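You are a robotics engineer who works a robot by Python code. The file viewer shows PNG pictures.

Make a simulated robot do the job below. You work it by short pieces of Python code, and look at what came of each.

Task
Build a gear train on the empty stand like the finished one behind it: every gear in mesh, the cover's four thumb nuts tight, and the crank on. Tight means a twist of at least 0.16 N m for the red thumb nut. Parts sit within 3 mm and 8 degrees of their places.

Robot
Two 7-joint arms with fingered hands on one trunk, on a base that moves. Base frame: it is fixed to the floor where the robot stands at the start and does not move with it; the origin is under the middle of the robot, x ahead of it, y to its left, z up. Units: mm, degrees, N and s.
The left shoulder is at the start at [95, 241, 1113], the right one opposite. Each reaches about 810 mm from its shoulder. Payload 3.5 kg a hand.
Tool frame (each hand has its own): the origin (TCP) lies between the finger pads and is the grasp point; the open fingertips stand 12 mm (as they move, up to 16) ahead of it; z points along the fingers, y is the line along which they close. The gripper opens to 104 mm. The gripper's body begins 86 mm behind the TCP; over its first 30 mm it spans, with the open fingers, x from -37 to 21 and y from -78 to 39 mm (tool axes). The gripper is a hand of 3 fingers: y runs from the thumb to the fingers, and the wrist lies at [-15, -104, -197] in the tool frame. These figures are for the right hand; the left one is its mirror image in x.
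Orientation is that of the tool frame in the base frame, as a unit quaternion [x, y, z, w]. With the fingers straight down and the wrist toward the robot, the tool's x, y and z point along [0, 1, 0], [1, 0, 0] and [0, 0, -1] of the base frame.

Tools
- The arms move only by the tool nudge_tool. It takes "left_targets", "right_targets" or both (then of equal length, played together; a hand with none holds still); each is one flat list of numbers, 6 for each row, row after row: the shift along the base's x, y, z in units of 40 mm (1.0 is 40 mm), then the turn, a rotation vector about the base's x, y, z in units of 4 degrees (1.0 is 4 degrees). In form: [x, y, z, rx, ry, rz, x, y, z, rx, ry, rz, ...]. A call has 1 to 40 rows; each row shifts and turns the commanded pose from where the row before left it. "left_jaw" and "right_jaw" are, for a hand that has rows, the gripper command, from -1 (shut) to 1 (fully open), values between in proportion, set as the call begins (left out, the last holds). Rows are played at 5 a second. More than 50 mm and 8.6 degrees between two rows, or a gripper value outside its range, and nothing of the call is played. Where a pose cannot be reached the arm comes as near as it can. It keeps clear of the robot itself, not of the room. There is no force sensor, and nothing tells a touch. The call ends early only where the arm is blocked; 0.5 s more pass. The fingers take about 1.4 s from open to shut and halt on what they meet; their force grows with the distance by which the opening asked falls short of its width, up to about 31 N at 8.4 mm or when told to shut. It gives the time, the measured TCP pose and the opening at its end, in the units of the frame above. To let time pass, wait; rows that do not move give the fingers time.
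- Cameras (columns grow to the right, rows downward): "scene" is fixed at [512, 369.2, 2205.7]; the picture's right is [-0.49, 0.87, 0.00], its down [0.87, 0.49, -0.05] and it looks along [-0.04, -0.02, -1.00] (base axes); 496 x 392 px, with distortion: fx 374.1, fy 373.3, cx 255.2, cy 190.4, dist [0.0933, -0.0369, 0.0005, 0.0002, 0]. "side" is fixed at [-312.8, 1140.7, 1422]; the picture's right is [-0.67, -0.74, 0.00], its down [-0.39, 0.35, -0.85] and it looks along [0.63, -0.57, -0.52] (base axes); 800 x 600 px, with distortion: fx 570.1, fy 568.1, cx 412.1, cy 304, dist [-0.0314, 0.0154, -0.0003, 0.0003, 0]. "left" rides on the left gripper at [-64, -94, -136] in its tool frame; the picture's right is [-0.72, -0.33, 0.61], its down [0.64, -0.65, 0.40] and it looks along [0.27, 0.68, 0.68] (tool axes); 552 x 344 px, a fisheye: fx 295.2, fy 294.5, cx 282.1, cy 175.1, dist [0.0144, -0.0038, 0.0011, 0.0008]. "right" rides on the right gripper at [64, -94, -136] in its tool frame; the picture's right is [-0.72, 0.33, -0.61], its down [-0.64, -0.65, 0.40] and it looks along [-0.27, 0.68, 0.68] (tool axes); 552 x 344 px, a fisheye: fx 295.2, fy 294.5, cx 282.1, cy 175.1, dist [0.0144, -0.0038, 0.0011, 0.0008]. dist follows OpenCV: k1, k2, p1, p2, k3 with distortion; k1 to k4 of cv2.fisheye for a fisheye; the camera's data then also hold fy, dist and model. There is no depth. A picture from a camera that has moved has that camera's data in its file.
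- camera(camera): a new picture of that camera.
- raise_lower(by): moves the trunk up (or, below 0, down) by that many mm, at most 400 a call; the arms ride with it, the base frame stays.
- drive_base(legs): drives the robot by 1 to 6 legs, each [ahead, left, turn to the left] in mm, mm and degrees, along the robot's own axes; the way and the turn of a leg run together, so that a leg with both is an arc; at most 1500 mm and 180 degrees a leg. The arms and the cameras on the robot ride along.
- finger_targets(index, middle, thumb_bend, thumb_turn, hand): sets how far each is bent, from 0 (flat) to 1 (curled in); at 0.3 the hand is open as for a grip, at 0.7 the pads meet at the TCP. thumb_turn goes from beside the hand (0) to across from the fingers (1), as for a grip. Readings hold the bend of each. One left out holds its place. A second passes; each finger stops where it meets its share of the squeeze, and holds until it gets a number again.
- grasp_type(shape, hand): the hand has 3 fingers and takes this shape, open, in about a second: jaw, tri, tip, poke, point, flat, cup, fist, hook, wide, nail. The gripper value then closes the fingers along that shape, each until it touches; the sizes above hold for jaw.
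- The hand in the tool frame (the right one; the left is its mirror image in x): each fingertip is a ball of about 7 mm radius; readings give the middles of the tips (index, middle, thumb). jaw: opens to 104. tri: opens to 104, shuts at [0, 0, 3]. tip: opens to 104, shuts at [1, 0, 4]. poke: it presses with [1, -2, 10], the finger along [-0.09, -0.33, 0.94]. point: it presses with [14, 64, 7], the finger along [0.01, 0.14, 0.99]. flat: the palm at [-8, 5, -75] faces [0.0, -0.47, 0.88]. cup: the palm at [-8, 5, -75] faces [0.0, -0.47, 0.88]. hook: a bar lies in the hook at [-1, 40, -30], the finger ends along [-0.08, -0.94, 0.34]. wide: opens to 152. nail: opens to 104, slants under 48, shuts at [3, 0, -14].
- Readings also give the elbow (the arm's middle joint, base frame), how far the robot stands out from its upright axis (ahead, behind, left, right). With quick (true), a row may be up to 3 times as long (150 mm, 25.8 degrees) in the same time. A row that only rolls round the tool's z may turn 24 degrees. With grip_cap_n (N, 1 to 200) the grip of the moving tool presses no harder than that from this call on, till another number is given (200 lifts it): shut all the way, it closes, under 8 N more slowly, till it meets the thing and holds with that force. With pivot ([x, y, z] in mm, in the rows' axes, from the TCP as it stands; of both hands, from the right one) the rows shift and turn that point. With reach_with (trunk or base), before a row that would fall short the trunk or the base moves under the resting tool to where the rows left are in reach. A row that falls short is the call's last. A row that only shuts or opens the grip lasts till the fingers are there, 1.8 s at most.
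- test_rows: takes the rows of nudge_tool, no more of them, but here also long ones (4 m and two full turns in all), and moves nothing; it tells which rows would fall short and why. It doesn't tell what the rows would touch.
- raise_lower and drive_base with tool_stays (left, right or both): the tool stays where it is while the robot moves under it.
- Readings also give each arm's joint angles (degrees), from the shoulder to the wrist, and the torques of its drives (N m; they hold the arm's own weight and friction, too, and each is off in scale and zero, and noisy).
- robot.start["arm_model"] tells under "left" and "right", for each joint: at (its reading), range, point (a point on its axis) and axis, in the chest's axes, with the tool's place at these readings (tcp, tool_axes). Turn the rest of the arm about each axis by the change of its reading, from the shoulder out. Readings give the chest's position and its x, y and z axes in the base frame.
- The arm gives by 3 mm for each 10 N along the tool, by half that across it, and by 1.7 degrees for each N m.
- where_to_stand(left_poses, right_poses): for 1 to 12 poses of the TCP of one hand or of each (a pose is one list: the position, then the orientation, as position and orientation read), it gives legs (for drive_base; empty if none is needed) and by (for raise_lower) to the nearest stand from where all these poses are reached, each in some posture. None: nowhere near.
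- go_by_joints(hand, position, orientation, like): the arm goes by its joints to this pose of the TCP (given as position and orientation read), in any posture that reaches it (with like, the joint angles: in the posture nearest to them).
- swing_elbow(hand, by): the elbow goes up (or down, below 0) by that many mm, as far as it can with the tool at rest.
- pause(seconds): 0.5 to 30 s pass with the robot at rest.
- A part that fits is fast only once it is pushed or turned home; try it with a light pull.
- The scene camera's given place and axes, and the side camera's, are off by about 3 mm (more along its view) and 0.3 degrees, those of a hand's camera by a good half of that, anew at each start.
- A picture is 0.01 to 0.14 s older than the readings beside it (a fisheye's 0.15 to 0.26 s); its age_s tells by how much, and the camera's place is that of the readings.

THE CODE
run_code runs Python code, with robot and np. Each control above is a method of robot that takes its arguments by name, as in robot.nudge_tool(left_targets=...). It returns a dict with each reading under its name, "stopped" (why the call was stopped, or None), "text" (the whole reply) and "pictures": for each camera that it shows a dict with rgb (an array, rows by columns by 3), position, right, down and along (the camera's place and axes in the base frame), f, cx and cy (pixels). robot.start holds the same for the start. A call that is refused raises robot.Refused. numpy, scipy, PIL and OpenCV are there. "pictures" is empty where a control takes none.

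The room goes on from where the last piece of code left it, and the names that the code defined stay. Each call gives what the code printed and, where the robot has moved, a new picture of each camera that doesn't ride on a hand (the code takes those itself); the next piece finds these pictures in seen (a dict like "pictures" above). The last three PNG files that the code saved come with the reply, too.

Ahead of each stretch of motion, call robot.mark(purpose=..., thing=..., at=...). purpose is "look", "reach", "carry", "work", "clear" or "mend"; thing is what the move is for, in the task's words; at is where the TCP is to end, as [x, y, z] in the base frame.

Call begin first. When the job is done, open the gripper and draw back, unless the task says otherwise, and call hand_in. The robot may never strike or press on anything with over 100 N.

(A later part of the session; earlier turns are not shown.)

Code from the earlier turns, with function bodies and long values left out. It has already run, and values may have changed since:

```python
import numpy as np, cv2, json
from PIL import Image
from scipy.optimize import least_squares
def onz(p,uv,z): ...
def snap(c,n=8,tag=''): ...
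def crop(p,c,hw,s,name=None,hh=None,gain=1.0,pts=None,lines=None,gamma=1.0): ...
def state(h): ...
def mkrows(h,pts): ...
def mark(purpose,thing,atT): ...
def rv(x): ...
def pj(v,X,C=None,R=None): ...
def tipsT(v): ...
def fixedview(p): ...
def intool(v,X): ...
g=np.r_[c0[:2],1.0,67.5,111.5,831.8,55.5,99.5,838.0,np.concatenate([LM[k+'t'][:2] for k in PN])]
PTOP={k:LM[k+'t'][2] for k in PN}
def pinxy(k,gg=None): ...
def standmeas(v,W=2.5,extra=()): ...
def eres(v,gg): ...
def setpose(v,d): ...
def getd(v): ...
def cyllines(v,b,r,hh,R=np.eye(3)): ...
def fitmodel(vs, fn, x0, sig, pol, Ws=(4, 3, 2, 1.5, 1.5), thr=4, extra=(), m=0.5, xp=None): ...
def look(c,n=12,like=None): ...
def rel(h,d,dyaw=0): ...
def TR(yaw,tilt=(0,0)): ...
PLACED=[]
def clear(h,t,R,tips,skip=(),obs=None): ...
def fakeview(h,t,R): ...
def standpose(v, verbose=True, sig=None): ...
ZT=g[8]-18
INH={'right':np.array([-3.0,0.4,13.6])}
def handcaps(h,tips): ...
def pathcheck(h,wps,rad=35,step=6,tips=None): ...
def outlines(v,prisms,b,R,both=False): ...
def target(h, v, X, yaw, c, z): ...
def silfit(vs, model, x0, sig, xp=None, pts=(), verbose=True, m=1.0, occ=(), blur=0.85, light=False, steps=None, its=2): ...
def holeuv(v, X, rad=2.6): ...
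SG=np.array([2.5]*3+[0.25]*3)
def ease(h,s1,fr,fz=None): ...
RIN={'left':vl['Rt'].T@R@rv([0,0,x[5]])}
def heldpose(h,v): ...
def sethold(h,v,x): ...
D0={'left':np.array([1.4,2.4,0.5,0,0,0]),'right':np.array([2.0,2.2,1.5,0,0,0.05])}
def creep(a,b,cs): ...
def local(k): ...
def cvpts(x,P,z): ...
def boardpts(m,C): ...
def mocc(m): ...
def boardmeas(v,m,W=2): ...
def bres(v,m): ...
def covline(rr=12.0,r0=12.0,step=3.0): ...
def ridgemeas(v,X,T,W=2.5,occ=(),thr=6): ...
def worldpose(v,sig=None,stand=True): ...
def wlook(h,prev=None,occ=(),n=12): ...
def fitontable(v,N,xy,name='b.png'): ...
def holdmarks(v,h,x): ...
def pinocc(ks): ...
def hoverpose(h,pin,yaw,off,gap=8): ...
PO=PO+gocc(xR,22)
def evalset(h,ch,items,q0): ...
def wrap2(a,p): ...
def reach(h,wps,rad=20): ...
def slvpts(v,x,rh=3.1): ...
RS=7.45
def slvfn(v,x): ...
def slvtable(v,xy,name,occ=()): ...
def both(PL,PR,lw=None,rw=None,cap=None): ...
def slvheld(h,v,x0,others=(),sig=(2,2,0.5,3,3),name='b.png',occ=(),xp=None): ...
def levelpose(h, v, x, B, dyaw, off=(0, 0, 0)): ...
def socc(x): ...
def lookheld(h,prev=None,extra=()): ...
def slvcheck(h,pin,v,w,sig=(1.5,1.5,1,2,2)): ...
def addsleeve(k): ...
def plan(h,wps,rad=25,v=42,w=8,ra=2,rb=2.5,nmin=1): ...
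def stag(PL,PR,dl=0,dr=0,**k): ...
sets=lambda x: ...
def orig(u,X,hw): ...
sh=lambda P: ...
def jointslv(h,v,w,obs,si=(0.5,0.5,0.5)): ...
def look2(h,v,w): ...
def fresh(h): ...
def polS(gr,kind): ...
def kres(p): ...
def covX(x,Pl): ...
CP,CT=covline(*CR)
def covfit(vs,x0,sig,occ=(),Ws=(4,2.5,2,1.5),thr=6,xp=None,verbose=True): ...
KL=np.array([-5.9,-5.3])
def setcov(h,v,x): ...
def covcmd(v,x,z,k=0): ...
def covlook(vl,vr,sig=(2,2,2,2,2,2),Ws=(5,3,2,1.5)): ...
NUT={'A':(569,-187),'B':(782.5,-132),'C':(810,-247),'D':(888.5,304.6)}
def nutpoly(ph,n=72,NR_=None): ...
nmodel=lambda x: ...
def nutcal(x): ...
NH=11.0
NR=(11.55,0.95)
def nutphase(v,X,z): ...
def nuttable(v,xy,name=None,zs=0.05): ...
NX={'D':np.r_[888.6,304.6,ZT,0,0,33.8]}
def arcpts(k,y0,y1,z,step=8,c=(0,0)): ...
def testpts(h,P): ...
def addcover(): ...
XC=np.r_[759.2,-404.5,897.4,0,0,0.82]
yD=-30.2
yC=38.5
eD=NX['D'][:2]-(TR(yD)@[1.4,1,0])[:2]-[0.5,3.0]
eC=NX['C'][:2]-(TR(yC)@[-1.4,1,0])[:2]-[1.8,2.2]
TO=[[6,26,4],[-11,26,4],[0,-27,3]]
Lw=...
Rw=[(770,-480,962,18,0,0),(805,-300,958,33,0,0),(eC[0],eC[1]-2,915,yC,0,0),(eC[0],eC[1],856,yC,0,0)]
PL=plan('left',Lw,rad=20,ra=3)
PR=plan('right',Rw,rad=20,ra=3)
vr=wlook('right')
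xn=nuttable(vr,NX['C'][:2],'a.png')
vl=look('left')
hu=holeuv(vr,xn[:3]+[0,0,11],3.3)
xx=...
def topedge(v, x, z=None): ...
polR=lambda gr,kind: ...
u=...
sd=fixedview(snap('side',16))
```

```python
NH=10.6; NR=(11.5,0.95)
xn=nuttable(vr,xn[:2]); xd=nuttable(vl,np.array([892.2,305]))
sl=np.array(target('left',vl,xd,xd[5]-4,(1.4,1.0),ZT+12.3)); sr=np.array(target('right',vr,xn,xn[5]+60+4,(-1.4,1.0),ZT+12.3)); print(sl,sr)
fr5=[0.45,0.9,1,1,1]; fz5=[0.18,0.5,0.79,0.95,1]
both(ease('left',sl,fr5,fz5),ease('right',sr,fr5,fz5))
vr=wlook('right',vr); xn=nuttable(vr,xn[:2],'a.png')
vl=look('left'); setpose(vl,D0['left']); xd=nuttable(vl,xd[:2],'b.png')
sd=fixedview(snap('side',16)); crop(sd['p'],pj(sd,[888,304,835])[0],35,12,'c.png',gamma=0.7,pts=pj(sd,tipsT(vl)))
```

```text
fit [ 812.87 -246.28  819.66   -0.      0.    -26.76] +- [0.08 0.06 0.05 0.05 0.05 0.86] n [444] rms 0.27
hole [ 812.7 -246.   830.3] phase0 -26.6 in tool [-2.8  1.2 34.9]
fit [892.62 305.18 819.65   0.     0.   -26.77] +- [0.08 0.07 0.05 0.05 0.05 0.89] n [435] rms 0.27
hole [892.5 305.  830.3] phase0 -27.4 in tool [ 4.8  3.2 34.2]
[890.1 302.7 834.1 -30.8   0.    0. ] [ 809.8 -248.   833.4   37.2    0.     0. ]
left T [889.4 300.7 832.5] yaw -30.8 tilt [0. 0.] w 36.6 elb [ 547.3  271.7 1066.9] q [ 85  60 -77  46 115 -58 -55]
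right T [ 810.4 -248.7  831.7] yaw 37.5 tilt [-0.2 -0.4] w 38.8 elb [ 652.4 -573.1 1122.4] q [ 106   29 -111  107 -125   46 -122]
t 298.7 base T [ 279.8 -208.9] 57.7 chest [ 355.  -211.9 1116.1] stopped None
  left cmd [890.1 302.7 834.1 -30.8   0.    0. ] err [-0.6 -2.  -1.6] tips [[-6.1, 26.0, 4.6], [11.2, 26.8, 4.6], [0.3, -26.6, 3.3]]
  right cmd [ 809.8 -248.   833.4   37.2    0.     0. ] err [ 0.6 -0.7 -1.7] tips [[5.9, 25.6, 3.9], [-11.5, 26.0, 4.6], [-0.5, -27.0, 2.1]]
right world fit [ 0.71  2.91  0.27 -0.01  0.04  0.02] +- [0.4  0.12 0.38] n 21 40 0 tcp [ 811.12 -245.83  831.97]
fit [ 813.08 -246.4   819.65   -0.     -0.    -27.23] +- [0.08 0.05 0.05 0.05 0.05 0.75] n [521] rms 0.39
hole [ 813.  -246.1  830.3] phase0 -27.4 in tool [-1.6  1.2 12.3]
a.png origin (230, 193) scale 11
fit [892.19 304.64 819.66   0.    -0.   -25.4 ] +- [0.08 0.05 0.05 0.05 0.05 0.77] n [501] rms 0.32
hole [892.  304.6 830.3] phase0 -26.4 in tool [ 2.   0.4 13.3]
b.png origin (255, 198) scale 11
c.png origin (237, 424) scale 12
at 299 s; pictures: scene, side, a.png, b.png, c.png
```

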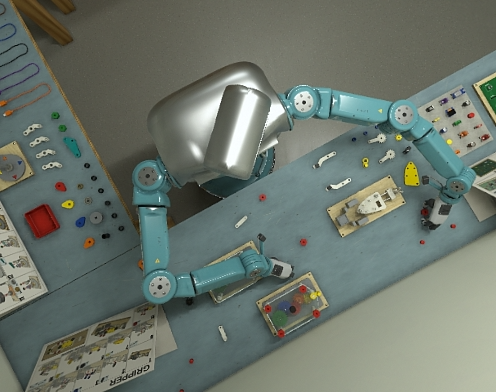

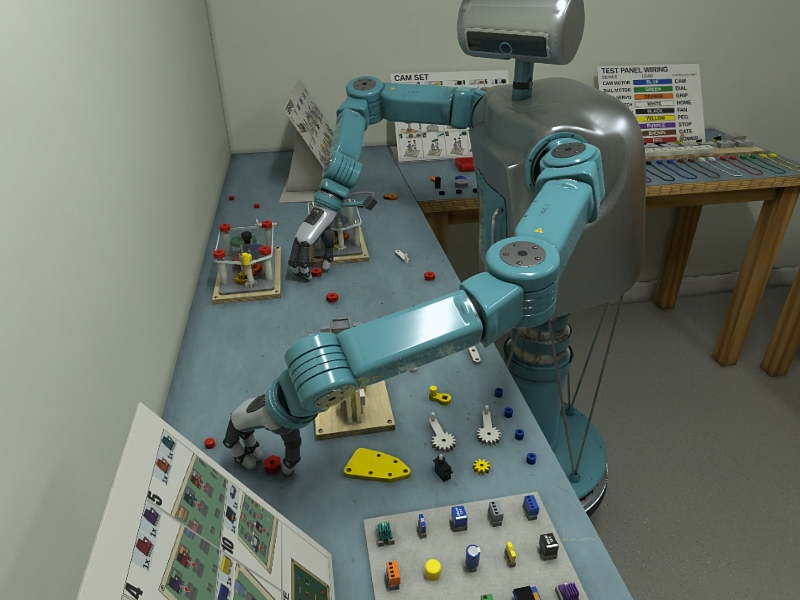

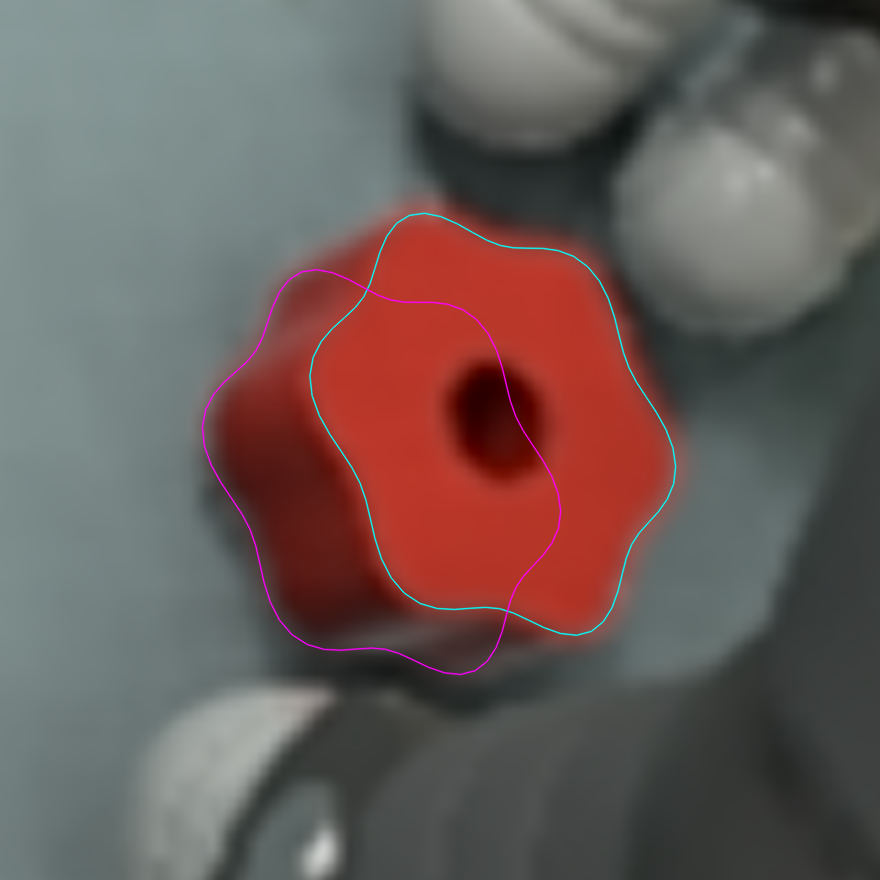

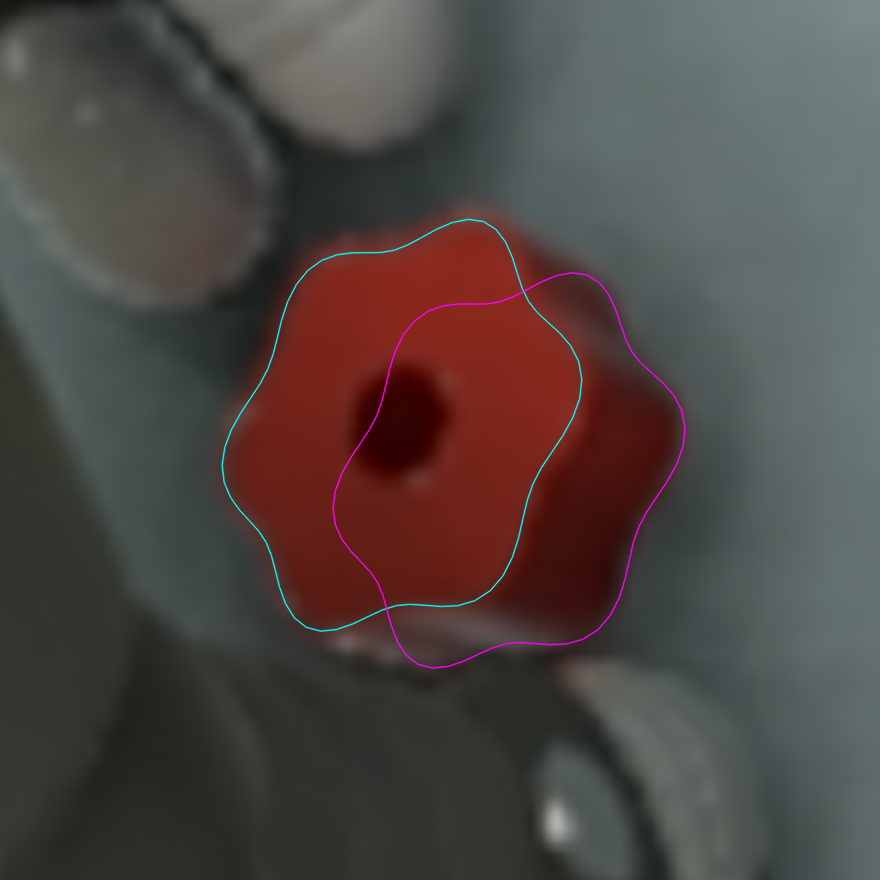

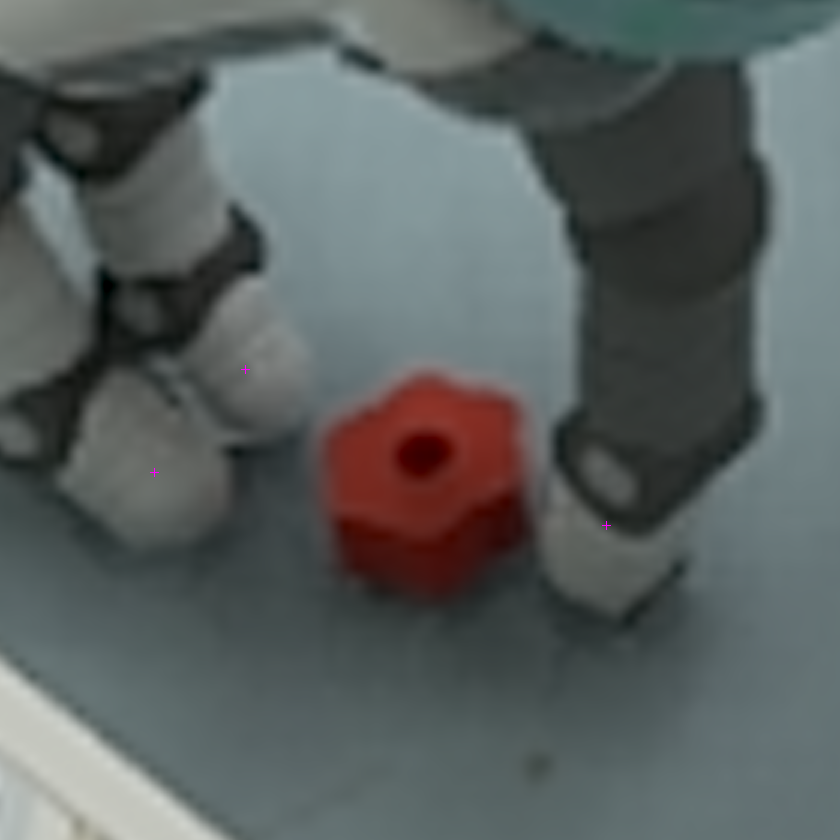

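```python
l0=state('left'); r0=state('right')
both([l0+[0,0,-0.6,0,0,0],l0+[0,0,-1.0,0,0,0]],[r0+[0,0,-0.2,0,0,0]]*2)
both([state('left')]*3,[state('right')]*3,lw=-10,rw=-10,cap=8)
def nutfn(v,x):
    P=nutpoly(x[5],72,NR_=(NR[0]+0.15,NR[1])); R=rv([x[3],x[4],0]); X=x[:3]+np.c_[P,np.full(len(P),NH)]@R.T; T=np.roll(X,-1,0)-np.roll(X,1,0); T/=np.linalg.norm(T,axis=1)[:,None]; O=np.cross(T,R[:,2])
    a=np.arange(24)*2*np.pi/24; rad=np.c_[np.cos(a),np.sin(a),0*a]@R.T; Xh=x[:3]+NH*R[:,2]+3.3*rad
    Pb=nutpoly(x[5],72,NR_=(NR[0]-0.1,NR[1])); Xb=x[:3]+np.c_[Pb,np.zeros(len(P))]@R.T; fb=((v['C']-Xb)*O).sum(1)>0.25*np.linalg.norm(v['C']-x[:3])
    return np.r_[X,Xh,Xb],np.r_[T,np.cross(R[:,2],rad),T],np.r_[O,-rad,O],np.r_[np.ones(96,bool),fb],np.r_[np.zeros(72,int),np.ones(24,int),np.full(72,2)]
polN=lambda gr,kind:np.where((kind==2)[:,None],0.5*(gr[...,1]+gr[...,2])-0.3*gr[...,0],np.where((kind==1)[:,None],-gr[...,0],-(gr[...,0]-gr[...,1])))
def nutheld(h,v,x0,others=(),sig=(2,2,0.3,2,2,8),name='b.png',occ=(),keep=True,Ws=(4,3,2,1.5,1.5)):
    x,sd_,ms,q=fitmodel([v,*others],nutfn,np.array(x0[:6],float),sig,polN,extra=occ,m=0.8,Ws=Ws); pr_,b,R=nmodel(x)
    with np.printoptions(precision=2): print('nut',x,'+-',sd_,q,[len(m[1]) for m in ms],'| in tool',intool(v,b),'top',intool(v,b+NH*R[:,2]))
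    ims=[crop(m[0]['p'],pj(m[0],b+[0,0,4])[0],34,10,None,lines=outlines(m[0],pr_,b,R,True),pts=m[2] if len(m[2]) else None,gamma=0.8) for m in ms]
    if name: Image.fromarray(np.hstack(ims)).save(name)
    if keep: sethold(h,v,x)
    return x
vr=wlook('right',vr); xn=nutheld('right',vr,xn,name='a.png')
vl=look('left'); setpose(vl,D0['left']); xd=nutheld('left',vl,xd,name='b.png')
```

```text
left T [889.2 300.9 832.3] yaw -30.8 tilt [0. 0.] w 37.8 elb [ 547.3  271.7 1066.9] q [ 85  60 -77  46 115 -58 -55]
right T [ 810.3 -248.9  831.6] yaw 37.5 tilt [-0.1 -0.2] w 39.6 elb [ 652.4 -573.1 1122.4] q [ 106   29 -111  107 -125   46 -122]
t 299.6 base T [ 279.8 -208.9] 57.7 chest [ 354.8 -212.2 1116.1] stopped None
  left cmd [890.1 302.7 833.1 -30.8   0.    0. ] err [-0.9 -1.8 -0.8] tips [[-6.1, 26.0, 4.6], [11.2, 26.8, 4.6], [0.3, -26.6, 3.3]]
  right cmd [ 809.8 -248.   833.2   37.2    0.     0. ] err [ 0.5 -0.9 -1.6] tips [[5.9, 25.6, 3.9], [-11.2, 26.6, 3.8], [-0.4, -27.1, 3.4]]
left T [889.4 303.6 832.5] yaw -30.7 tilt [ 0.  -0.1] w 15.1 elb [ 548.5  272.3 1067. ] q [ 85  60 -77  46 115 -59 -55]
right T [ 808.2 -247.5  832.9] yaw 37.5 tilt [-0.1 -0.2] w 15.5 elb [ 652.4 -573.1 1122.4] q [ 107   28 -111  107 -125   46 -122]
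t 301.5 base T [ 279.8 -208.9] 57.7 chest [ 354.4 -212.2 1116.1] stopped None
  left cmd [890.1 302.7 833.1 -30.8   0.    0. ] err [-0.7  0.9 -0.6] tips [[-7.6, 14.1, 4.0], [10.7, 13.1, 3.9], [0.3, -18.6, 2.1]]
  right cmd [ 809.8 -248.   833.2   37.2    0.     0. ] err [-1.6  0.5 -0.3] tips [[6.2, 14.7, 4.0], [-10.6, 13.3, 4.4], [0.2, -17.8, 3.8]]
right world fit [ 2.31  2.07 -0.88 -0.01  0.    0.04] +- [0.39 0.12 0.38] n 24 41 0 tcp [ 810.54 -245.45  832.02]
nut [ 813.13 -246.83  819.58    0.09   -0.44  -24.62] +- [0.29 0.19 0.28 1.   0.67 0.99] (65, 0.16) [65] | in tool [-2.61  1.19 12.46] top [-2.62  1.14  1.86]
nut [892.91 306.81 819.68   0.87  -1.09 -24.01] +- [0.27 0.17 0.28 0.95 0.66 0.86] (66, 0.14) [66] | in tool [ 1.75  1.41 13.32] top [1.52 1.34 2.73]
at 302 s; pictures: scene, side, a.png, b.png
```

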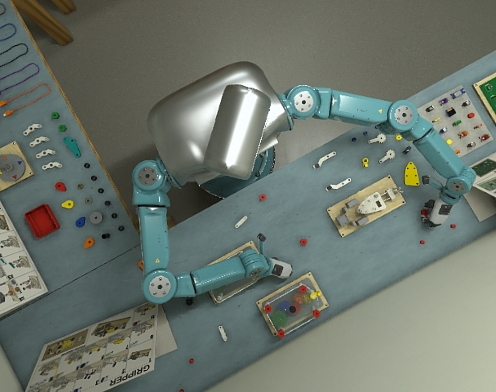

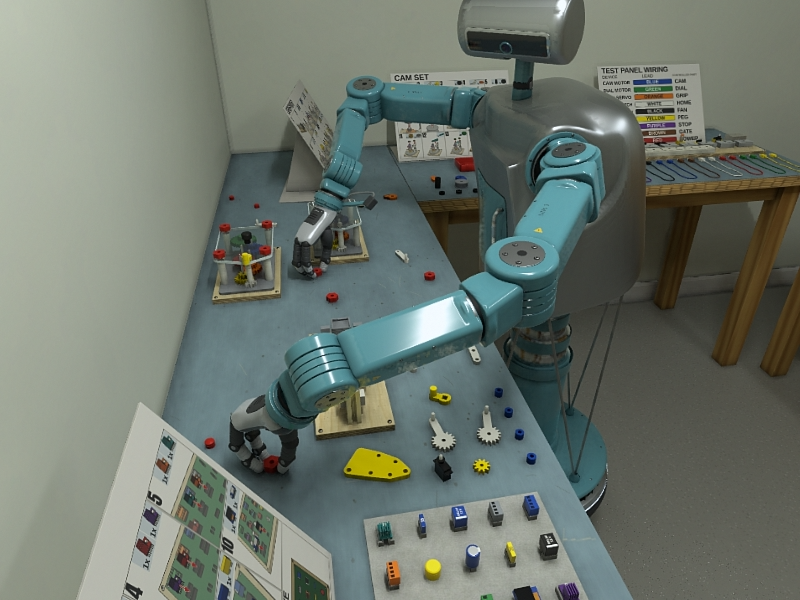

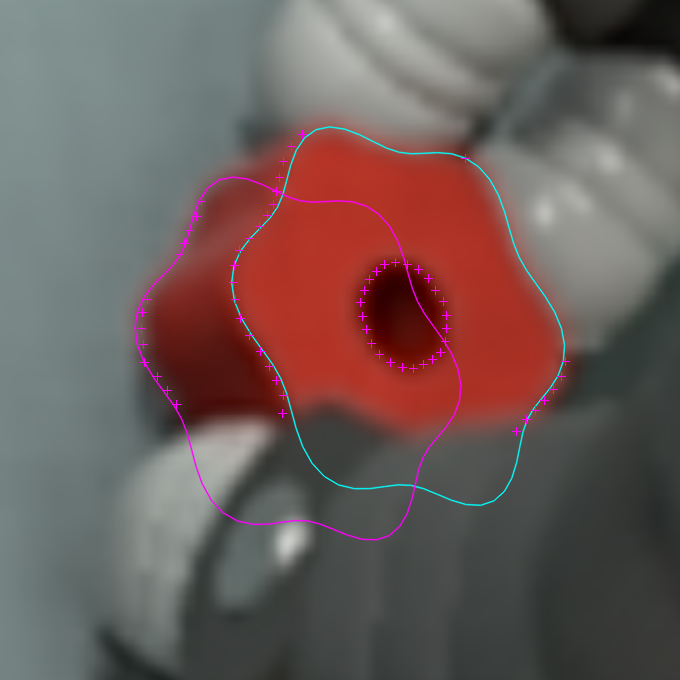

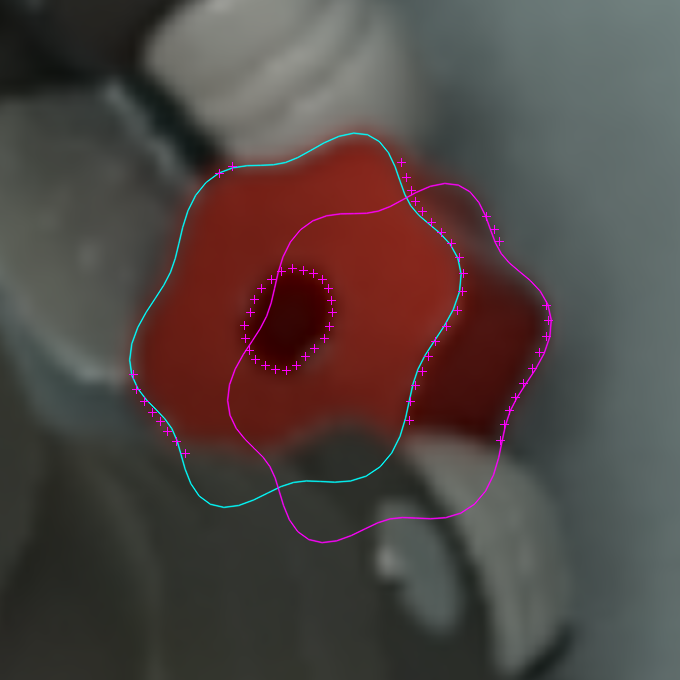

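```python
def thumbocc(v):
    C=handcaps(v['cam'],v['p']['r'][v['cam']+'_fingertips']); return [(v['t']+v['Rt']@a,v['t']+v['Rt']@b,r+3.3) for a,b,r in C if a[1]<-5 and b[1]<-5]
def nutheld(h,v,x0,others=(),sig=(2,2,0.3,2,2,8),name='b.png',occ=(),keep=True,Ws=(4,3,2,1.5,1.5)):
    x,sd_,ms,q=fitmodel([v,*others],nutfn,np.array(x0[:6],float),sig,polN,extra=list(occ)+thumbocc(v),m=-2.5,Ws=Ws,thr=6); pr_,b,R=nmodel(x)
    with np.printoptions(precision=2): print('nut',x,'+-',sd_,q,[len(m[1]) for m in ms],'| in tool',intool(v,b),'top',intool(v,b+NH*R[:,2]))
    ims=[crop(m[0]['p'],pj(m[0],b+[0,0,4])[0],34,10,None,lines=outlines(m[0],pr_,b,R,True),pts=m[2] if len(m[2]) else None,gamma=0.8) for m in ms]
    if name: Image.fromarray(np.hstack(ims)).save(name)
    if keep: sethold(h,v,x)
    return x
xn=nutheld('right',vr,xn,name='a.png'); xd=nutheld('left',vl,xd,name='b.png')
for k,y0 in (('s3',35),('s3',25),('s4',45),('s4',35),('s2',35),('s1',35)):
    p=pinxy(k)-[2,2.3]; P0=[rel('right',(0,0,100)),(p[0],p[1],950,y0,0,0),(p[0],p[1],912,y0,0,0)]
    A=arcpts(k,y0,y0-330,912,step=10); print('R',k,y0,testpts('right',np.r_[P0,A]).replace('right hand would fall short: ','')[:30],end=' | '); t=testpts('right',np.r_[P0,A]); print(t[t.find('('):][:100])
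for P_ in ((815,-195,960,-68),(815,-195,960,-45),(815,-195,960,-30),(800,-215,950,-45),(830,-215,960,-45)):
    f=fakeview('left',P_[:3],TR(P_[3])); print(P_,[np.round(pj(f,np.r_[pinxy(k),910])).tolist() for k in ('s3','s4')])
```

```text
nut [ 813.04 -246.95  819.49   -0.52    0.28  -24.39] +- [0.27 0.13 0.27 0.74 0.51 0.78] (82, 0.15) [82] | in tool [-2.66  1.05 12.55] top [-2.66  1.17  1.95]
nut [892.85 306.93 819.63   1.5   -0.65 -24.08] +- [0.26 0.14 0.27 0.81 0.52 0.76] (80, 0.12) [80] | in tool [ 1.83  1.29 13.38] top [1.54 1.35 2.78]
R s3 35 every row is in reach | h
R s3 25 every row is in reach | h
R s4 45 row 2, 3 (row 2: joint 7 at it | (row 2: joint 7 at its end (1 is at the shoulder); short by 22.0 mm and 1.0 degrees; another posture
R s4 35 every row is in reach | h
R s2 35 every row is in reach | h
R s1 35 every row is in reach | h
(815, -195, 960, -68) [[[308.0, 31.0]], [[367.0, -4.0]]]
(815, -195, 960, -45) [[[388.0, -3.0]], [[462.0, -21.0]]]
(815, -195, 960, -30) [[[449.0, -11.0]], [[533.0, -12.0]]]
(800, -215, 950, -45) [[[371.0, 4.0]], [[448.0, -16.0]]]
(830, -215, 960, -45) [[[399.0, 4.0]], [[478.0, -13.0]]]
at 302 s; pictures: scene, side, a.png, b.png
```

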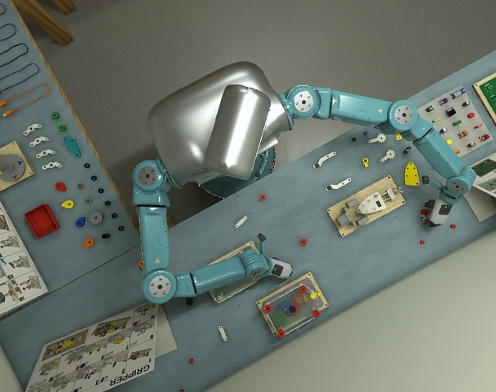

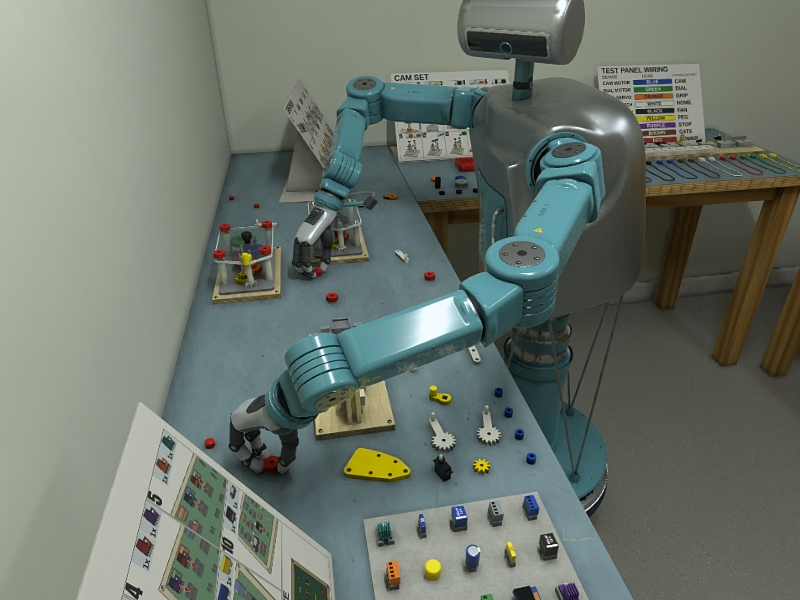

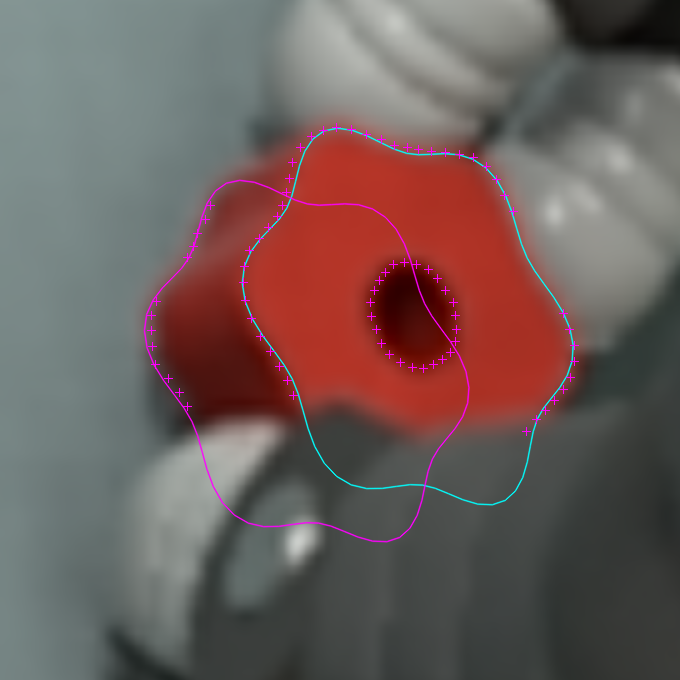

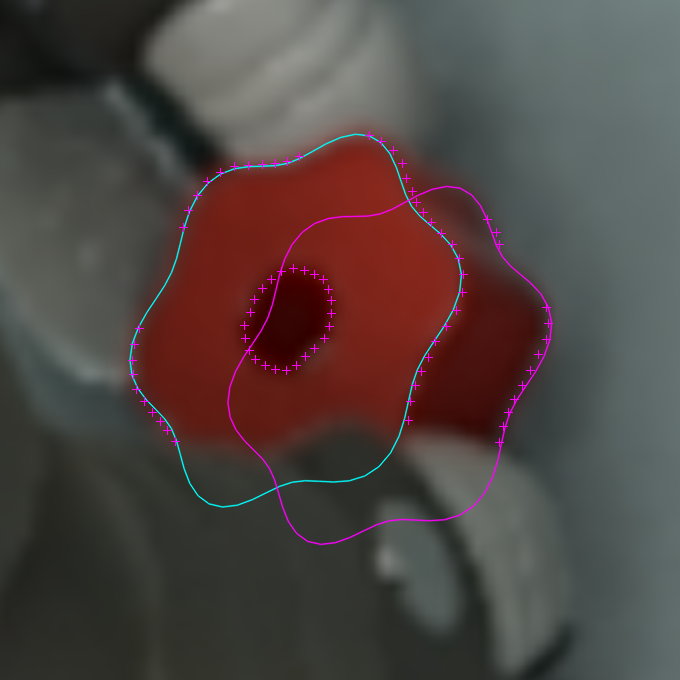

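```python
for P_ in ((795,-215,985,-85),(780,-220,990,-80),(770,-220,990,-85)):
    f=fakeview('left',P_[:3],TR(P_[3])); print(P_,[np.round(pj(f,np.r_[pinxy(k),910])).tolist() for k in ('s3','s4')])
HOLD={'left':None,'right':None}
hr=np.r_[np.r_[pinxy('s3'),PTOP['s3']+9]-TR(28)@INH['right']-[2.2,2.5,-0.5],28,0,0]; print(hr)
l0=state('left'); r0=state('right')
Rw=[rel('right',(0,0,95)),(hr[0]+8,hr[1]+40,950,30,0,0),(hr[0],hr[1]+1,943,28,0,0),hr]
Lw=[rel('left',(0,-2,75)),(850,60,970,-50,0,0),(775,-218,988,-82,0,0)]
mark('carry','red thumb nut',np.r_[pinxy('s3'),912])
stag(plan('left',Lw,rad=25,v=38,ra=4.5,rb=3),plan('right',Rw,rad=22,v=30,ra=4.5,rb=3.5))
def covpose(v,prev=None,verbose=True,prior=None,occ=()):
    # hand pose from the stand's edges and the seated cover's rim
    h=v['cam']; v['occ']=list(PO)+list(occ); setpose(v,getd(prev) if prev is not None else D0[h]); R=rv([0,0,XC[5]]); X=covX(XC,CP); T=np.c_[CT,np.zeros(len(CT))]@R.T
    nocc=[(np.r_[pinxy(k),900],np.r_[pinxy(k),906],14.5) for k in NUTON]+[PO[-1]]+list(occ)
    for W in (4,3,2,1.5,1.5):
        standmeas(v,W); i,q,n=ridgemeas(v,X,T,W=W,occ=nocc)
        def res(d):
            setpose(v,d); e=((pj(v,X[i])-q)*n).sum(1)/0.45; return np.r_[eres(v,g),e/(1+(e/(W*0.6))**2)**0.35,(d-D0[h])/[2,2,2,0.17,0.17,0.2]]
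        r=least_squares(res,getd(v)); setpose(v,r.x)
    sd_=np.sqrt(np.diag(np.linalg.inv(r.jac.T@r.jac))); v['rm']=q
    if verbose:
        with np.printoptions(precision=2): print(h,'pose',r.x,'+-',sd_[:3],'n',len(v['em'][0]),len(i),'med %.2f'%(np.median(np.abs(((pj(v,X[i])-q)*n).sum(1))) if len(i) else 0),'tcp',v['t'])
    return v
NUTON=[]
def nutcheck(h,pin,v,w,sig=(1,1,0.5,1.5,1.5,5)):
    o='left' if h=='right' else 'right'; oc=[(np.r_[pinxy(pin),903],np.r_[pinxy(pin),915],15)]
    v=covpose(look(h),v,occ=oc); x=heldpose(h,v); print('by hand',np.round(pinxy(pin)-x[:2],2),np.round(x[2:6],1)); ws=[]
    if w is not False: w=covpose(look(o),w,occ=oc); ws=[w]
    x=nutheld(h,v,x,others=ws,sig=sig); print('pin-part',np.round(pinxy(pin)-x[:2],2),'gap %.1f'%(x[2]-PTOP[pin]),'above cover %.1f'%(x[2]-XC[2])); return v,w,x
vr,vl,xn=nutcheck('right','s3',None,None)
Image.fromarray(np.vstack([vl['p']['rgb'],vr['p']['rgb']])).save('a.png')
```

```text
(795, -215, 985, -85) [[[263.0, 92.0]], [[312.0, 49.0]]]
(780, -220, 990, -80) [[[270.0, 92.0]], [[322.0, 52.0]]]
(770, -220, 990, -85) [[[253.0, 107.0]], [[301.0, 65.0]]]
[ 801.6 -482.5  925.    28.     0.     0. ]
left T [ 773.4 -218.7  986.5] yaw -82.0 tilt [0.  0.1] w 15.9 elb [ 659.2  134.8 1134.4] q [105  26 -81  97 101 -64 -12]
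right T [ 801.  -482.7  924.1] yaw 28.4 tilt [0. 0.] w 15.1 elb [ 504.7 -723.2 1151. ] q [ 123   68 -114  116  -99   48 -156]
t 306.0 base T [ 279.8 -208.9] 57.7 chest [ 355.1 -213.3 1117.1] stopped None
  left cmd [ 775. -218.  988.  -82.    0.    0.] err [-1.6 -0.7 -1.5] tips [[-6.2, 13.6, 3.9], [10.7, 13.1, 3.9], [0.5, -17.9, 3.1]]
  right cmd [ 801.6 -482.5  925.    28.     0.     0. ] err [-0.7 -0.2 -0.9] tips [[6.2, 14.7, 4.0], [-10.6, 13.3, 4.4], [-0.6, -17.5, 2.6]]
right pose [ 3.23  3.47 -0.76 -0.19  0.11 -0.26] +- [0.08 0.09 0.12] n 267 150 med 0.20 tcp [ 804.2  -479.22  923.34]
by hand [-0.3 -0.7] [910.8  -0.5   0.7 -33.7]
left pose [ 2.94  2.5  -2.37 -0.14  0.06 -0.04] +- [0.22 0.17 0.34] n 319 154 med 0.16 tcp [ 776.36 -216.16  984.13]
nut [ 804.89 -481.21  912.75   -0.37    2.07  -31.21] +- [0.15 0.11 0.13 0.59 0.42 0.85] (161, 0.2) [81, 80] | in tool [-2.06 -0.29 10.59] top [-2.2   0.05 -0.  ]
pin-part [ 1.1 -0.6] gap 9.8 above cover 15.4
at 306 s; pictures: scene, side, b.png, a.png
```

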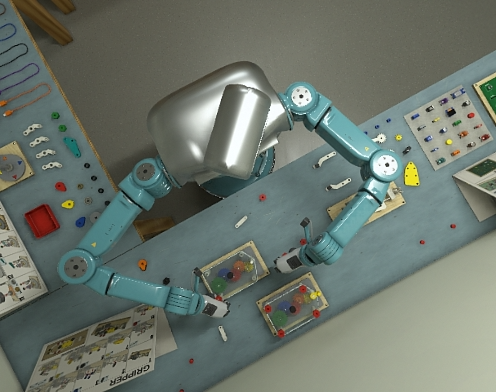

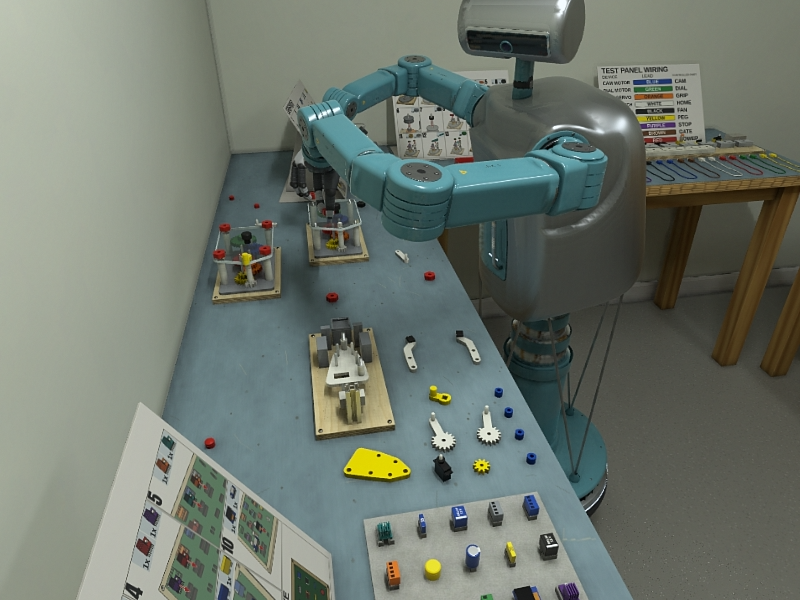

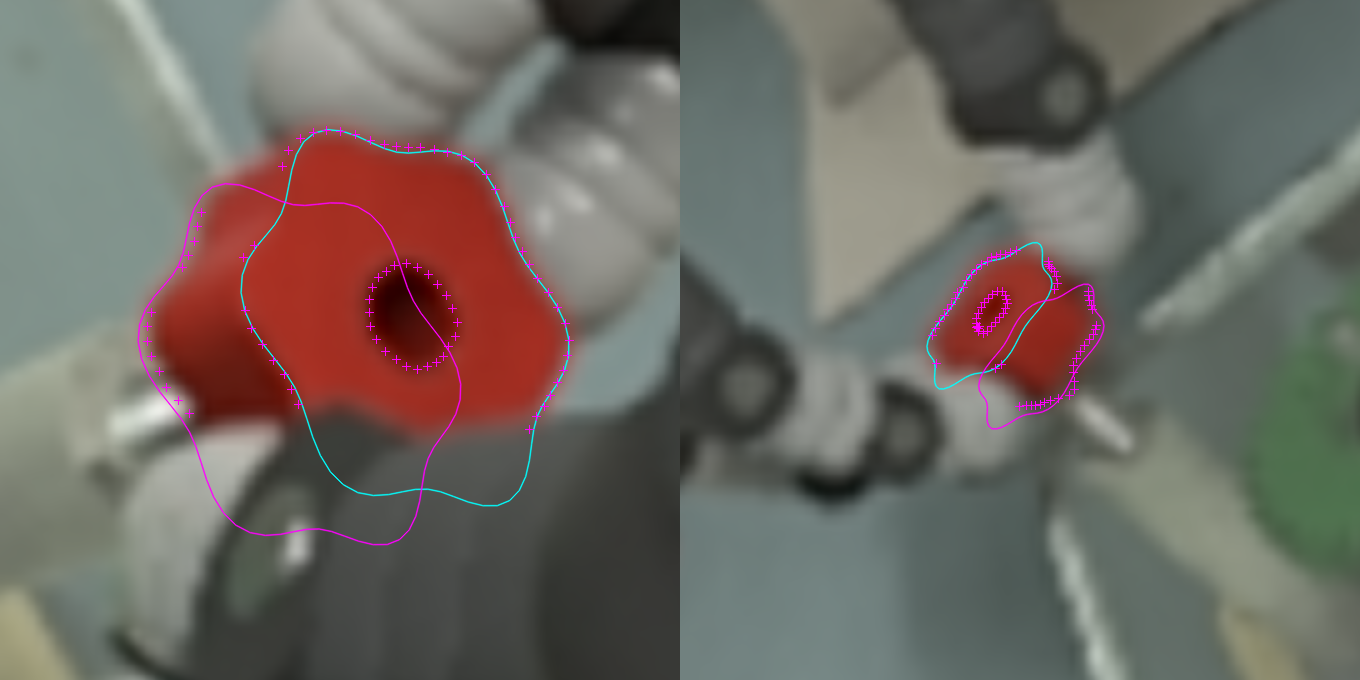

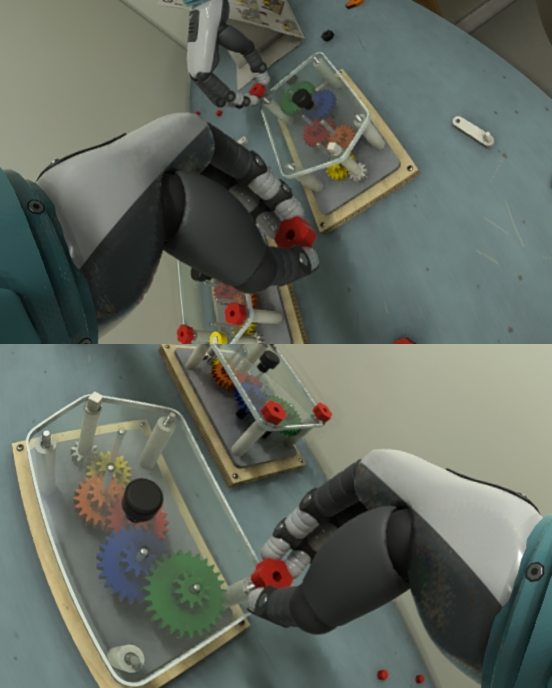

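```python
INH['right']=np.array([-2.65,1.1,12.5]); RIN['right']=vr['Rt'].T@rv([0,0,-33.7])
import copy
def clone(v): w=dict(v); return w
res_=[]
for mode in ('stand','both'):
    a,b=clone(vr),clone(vl)
    if mode=='stand': standpose(a,sig=SG); standpose(b,sig=SG)
    x=nutheld('right',a,heldpose('right',a),others=[b],sig=(1,1,2,1,1,5),keep=False,name=None); print(mode,'pin-part',pinxy('s3')-x[:2],'by hand',pinxy('s3')-heldpose('right',a)[:2],heldpose('right',a)[2])
    for u in (a,b): print(covfit([u],XC,(2,2,2,1,1,1),Ws=(2.5,1.5),verbose=False)[0])
    Xs=np.r_[pinxy('s3'),897]
    res_.append(np.hstack([crop(u['p'],pj(u,Xs)[0],hw,s,None,gamma=0.9,lines=[(L,(255,0,255)) for L in cyllines(u,np.r_[pinxy('s3'),892.7],2.5,10.2)]+cyllines(u,np.r_[pinxy('s3'),837.7],RS,55)+[(pj(u,covX(XC,CP)),(255,255,0))]) for u,hw,s in ((a,26,12),(b,13,24))]))
Image.fromarray(np.vstack(res_)).save('a.png')
```

```text
right stand fit [ 3.22  2.91 -0.97  0.03  0.03 -0.07] +- [0.22 0.27 0.25] n 259 med 0.13 tcp [ 804.19 -479.78  923.13]
left stand fit [ 2.8   1.68 -1.57  0.15  0.08  0.  ] +- [0.34 0.29 0.57] n 319 med 0.14 tcp [ 776.21 -216.98  984.93]
nut [ 805.13 -481.65  912.33    0.22    1.59  -31.13] +- [0.15 0.11 0.13 0.55 0.41 0.86] (158, 0.22) [81, 77] | in tool [-2.1  -0.05 10.79] top [-2.26  0.18  0.19]
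stand pin-part [ 0.9 -0.2] by hand [-0.4 -0.2] 910.6247072540165
[ 758.9 -405.   897.7   -0.1    0.1    1.1]
[ 759.2 -406.4  896.2    0.1    0.     1. ]
nut [ 804.73 -481.09  912.97   -0.      1.85  -31.12] +- [0.14 0.11 0.13 0.55 0.41 0.86] (164, 0.21) [82, 82] | in tool [-1.88 -0.38 10.38] top [-2.06 -0.11 -0.21]
both pin-part [ 1.3 -0.7] by hand [-0.4 -0.7] 910.8422465508095
[ 759.1 -404.4  897.7   -0.3    0.2    0.9]
[ 759.2 -406.   896.3   -0.2    0.     0.9]
at 306 s; pictures: a.png
```

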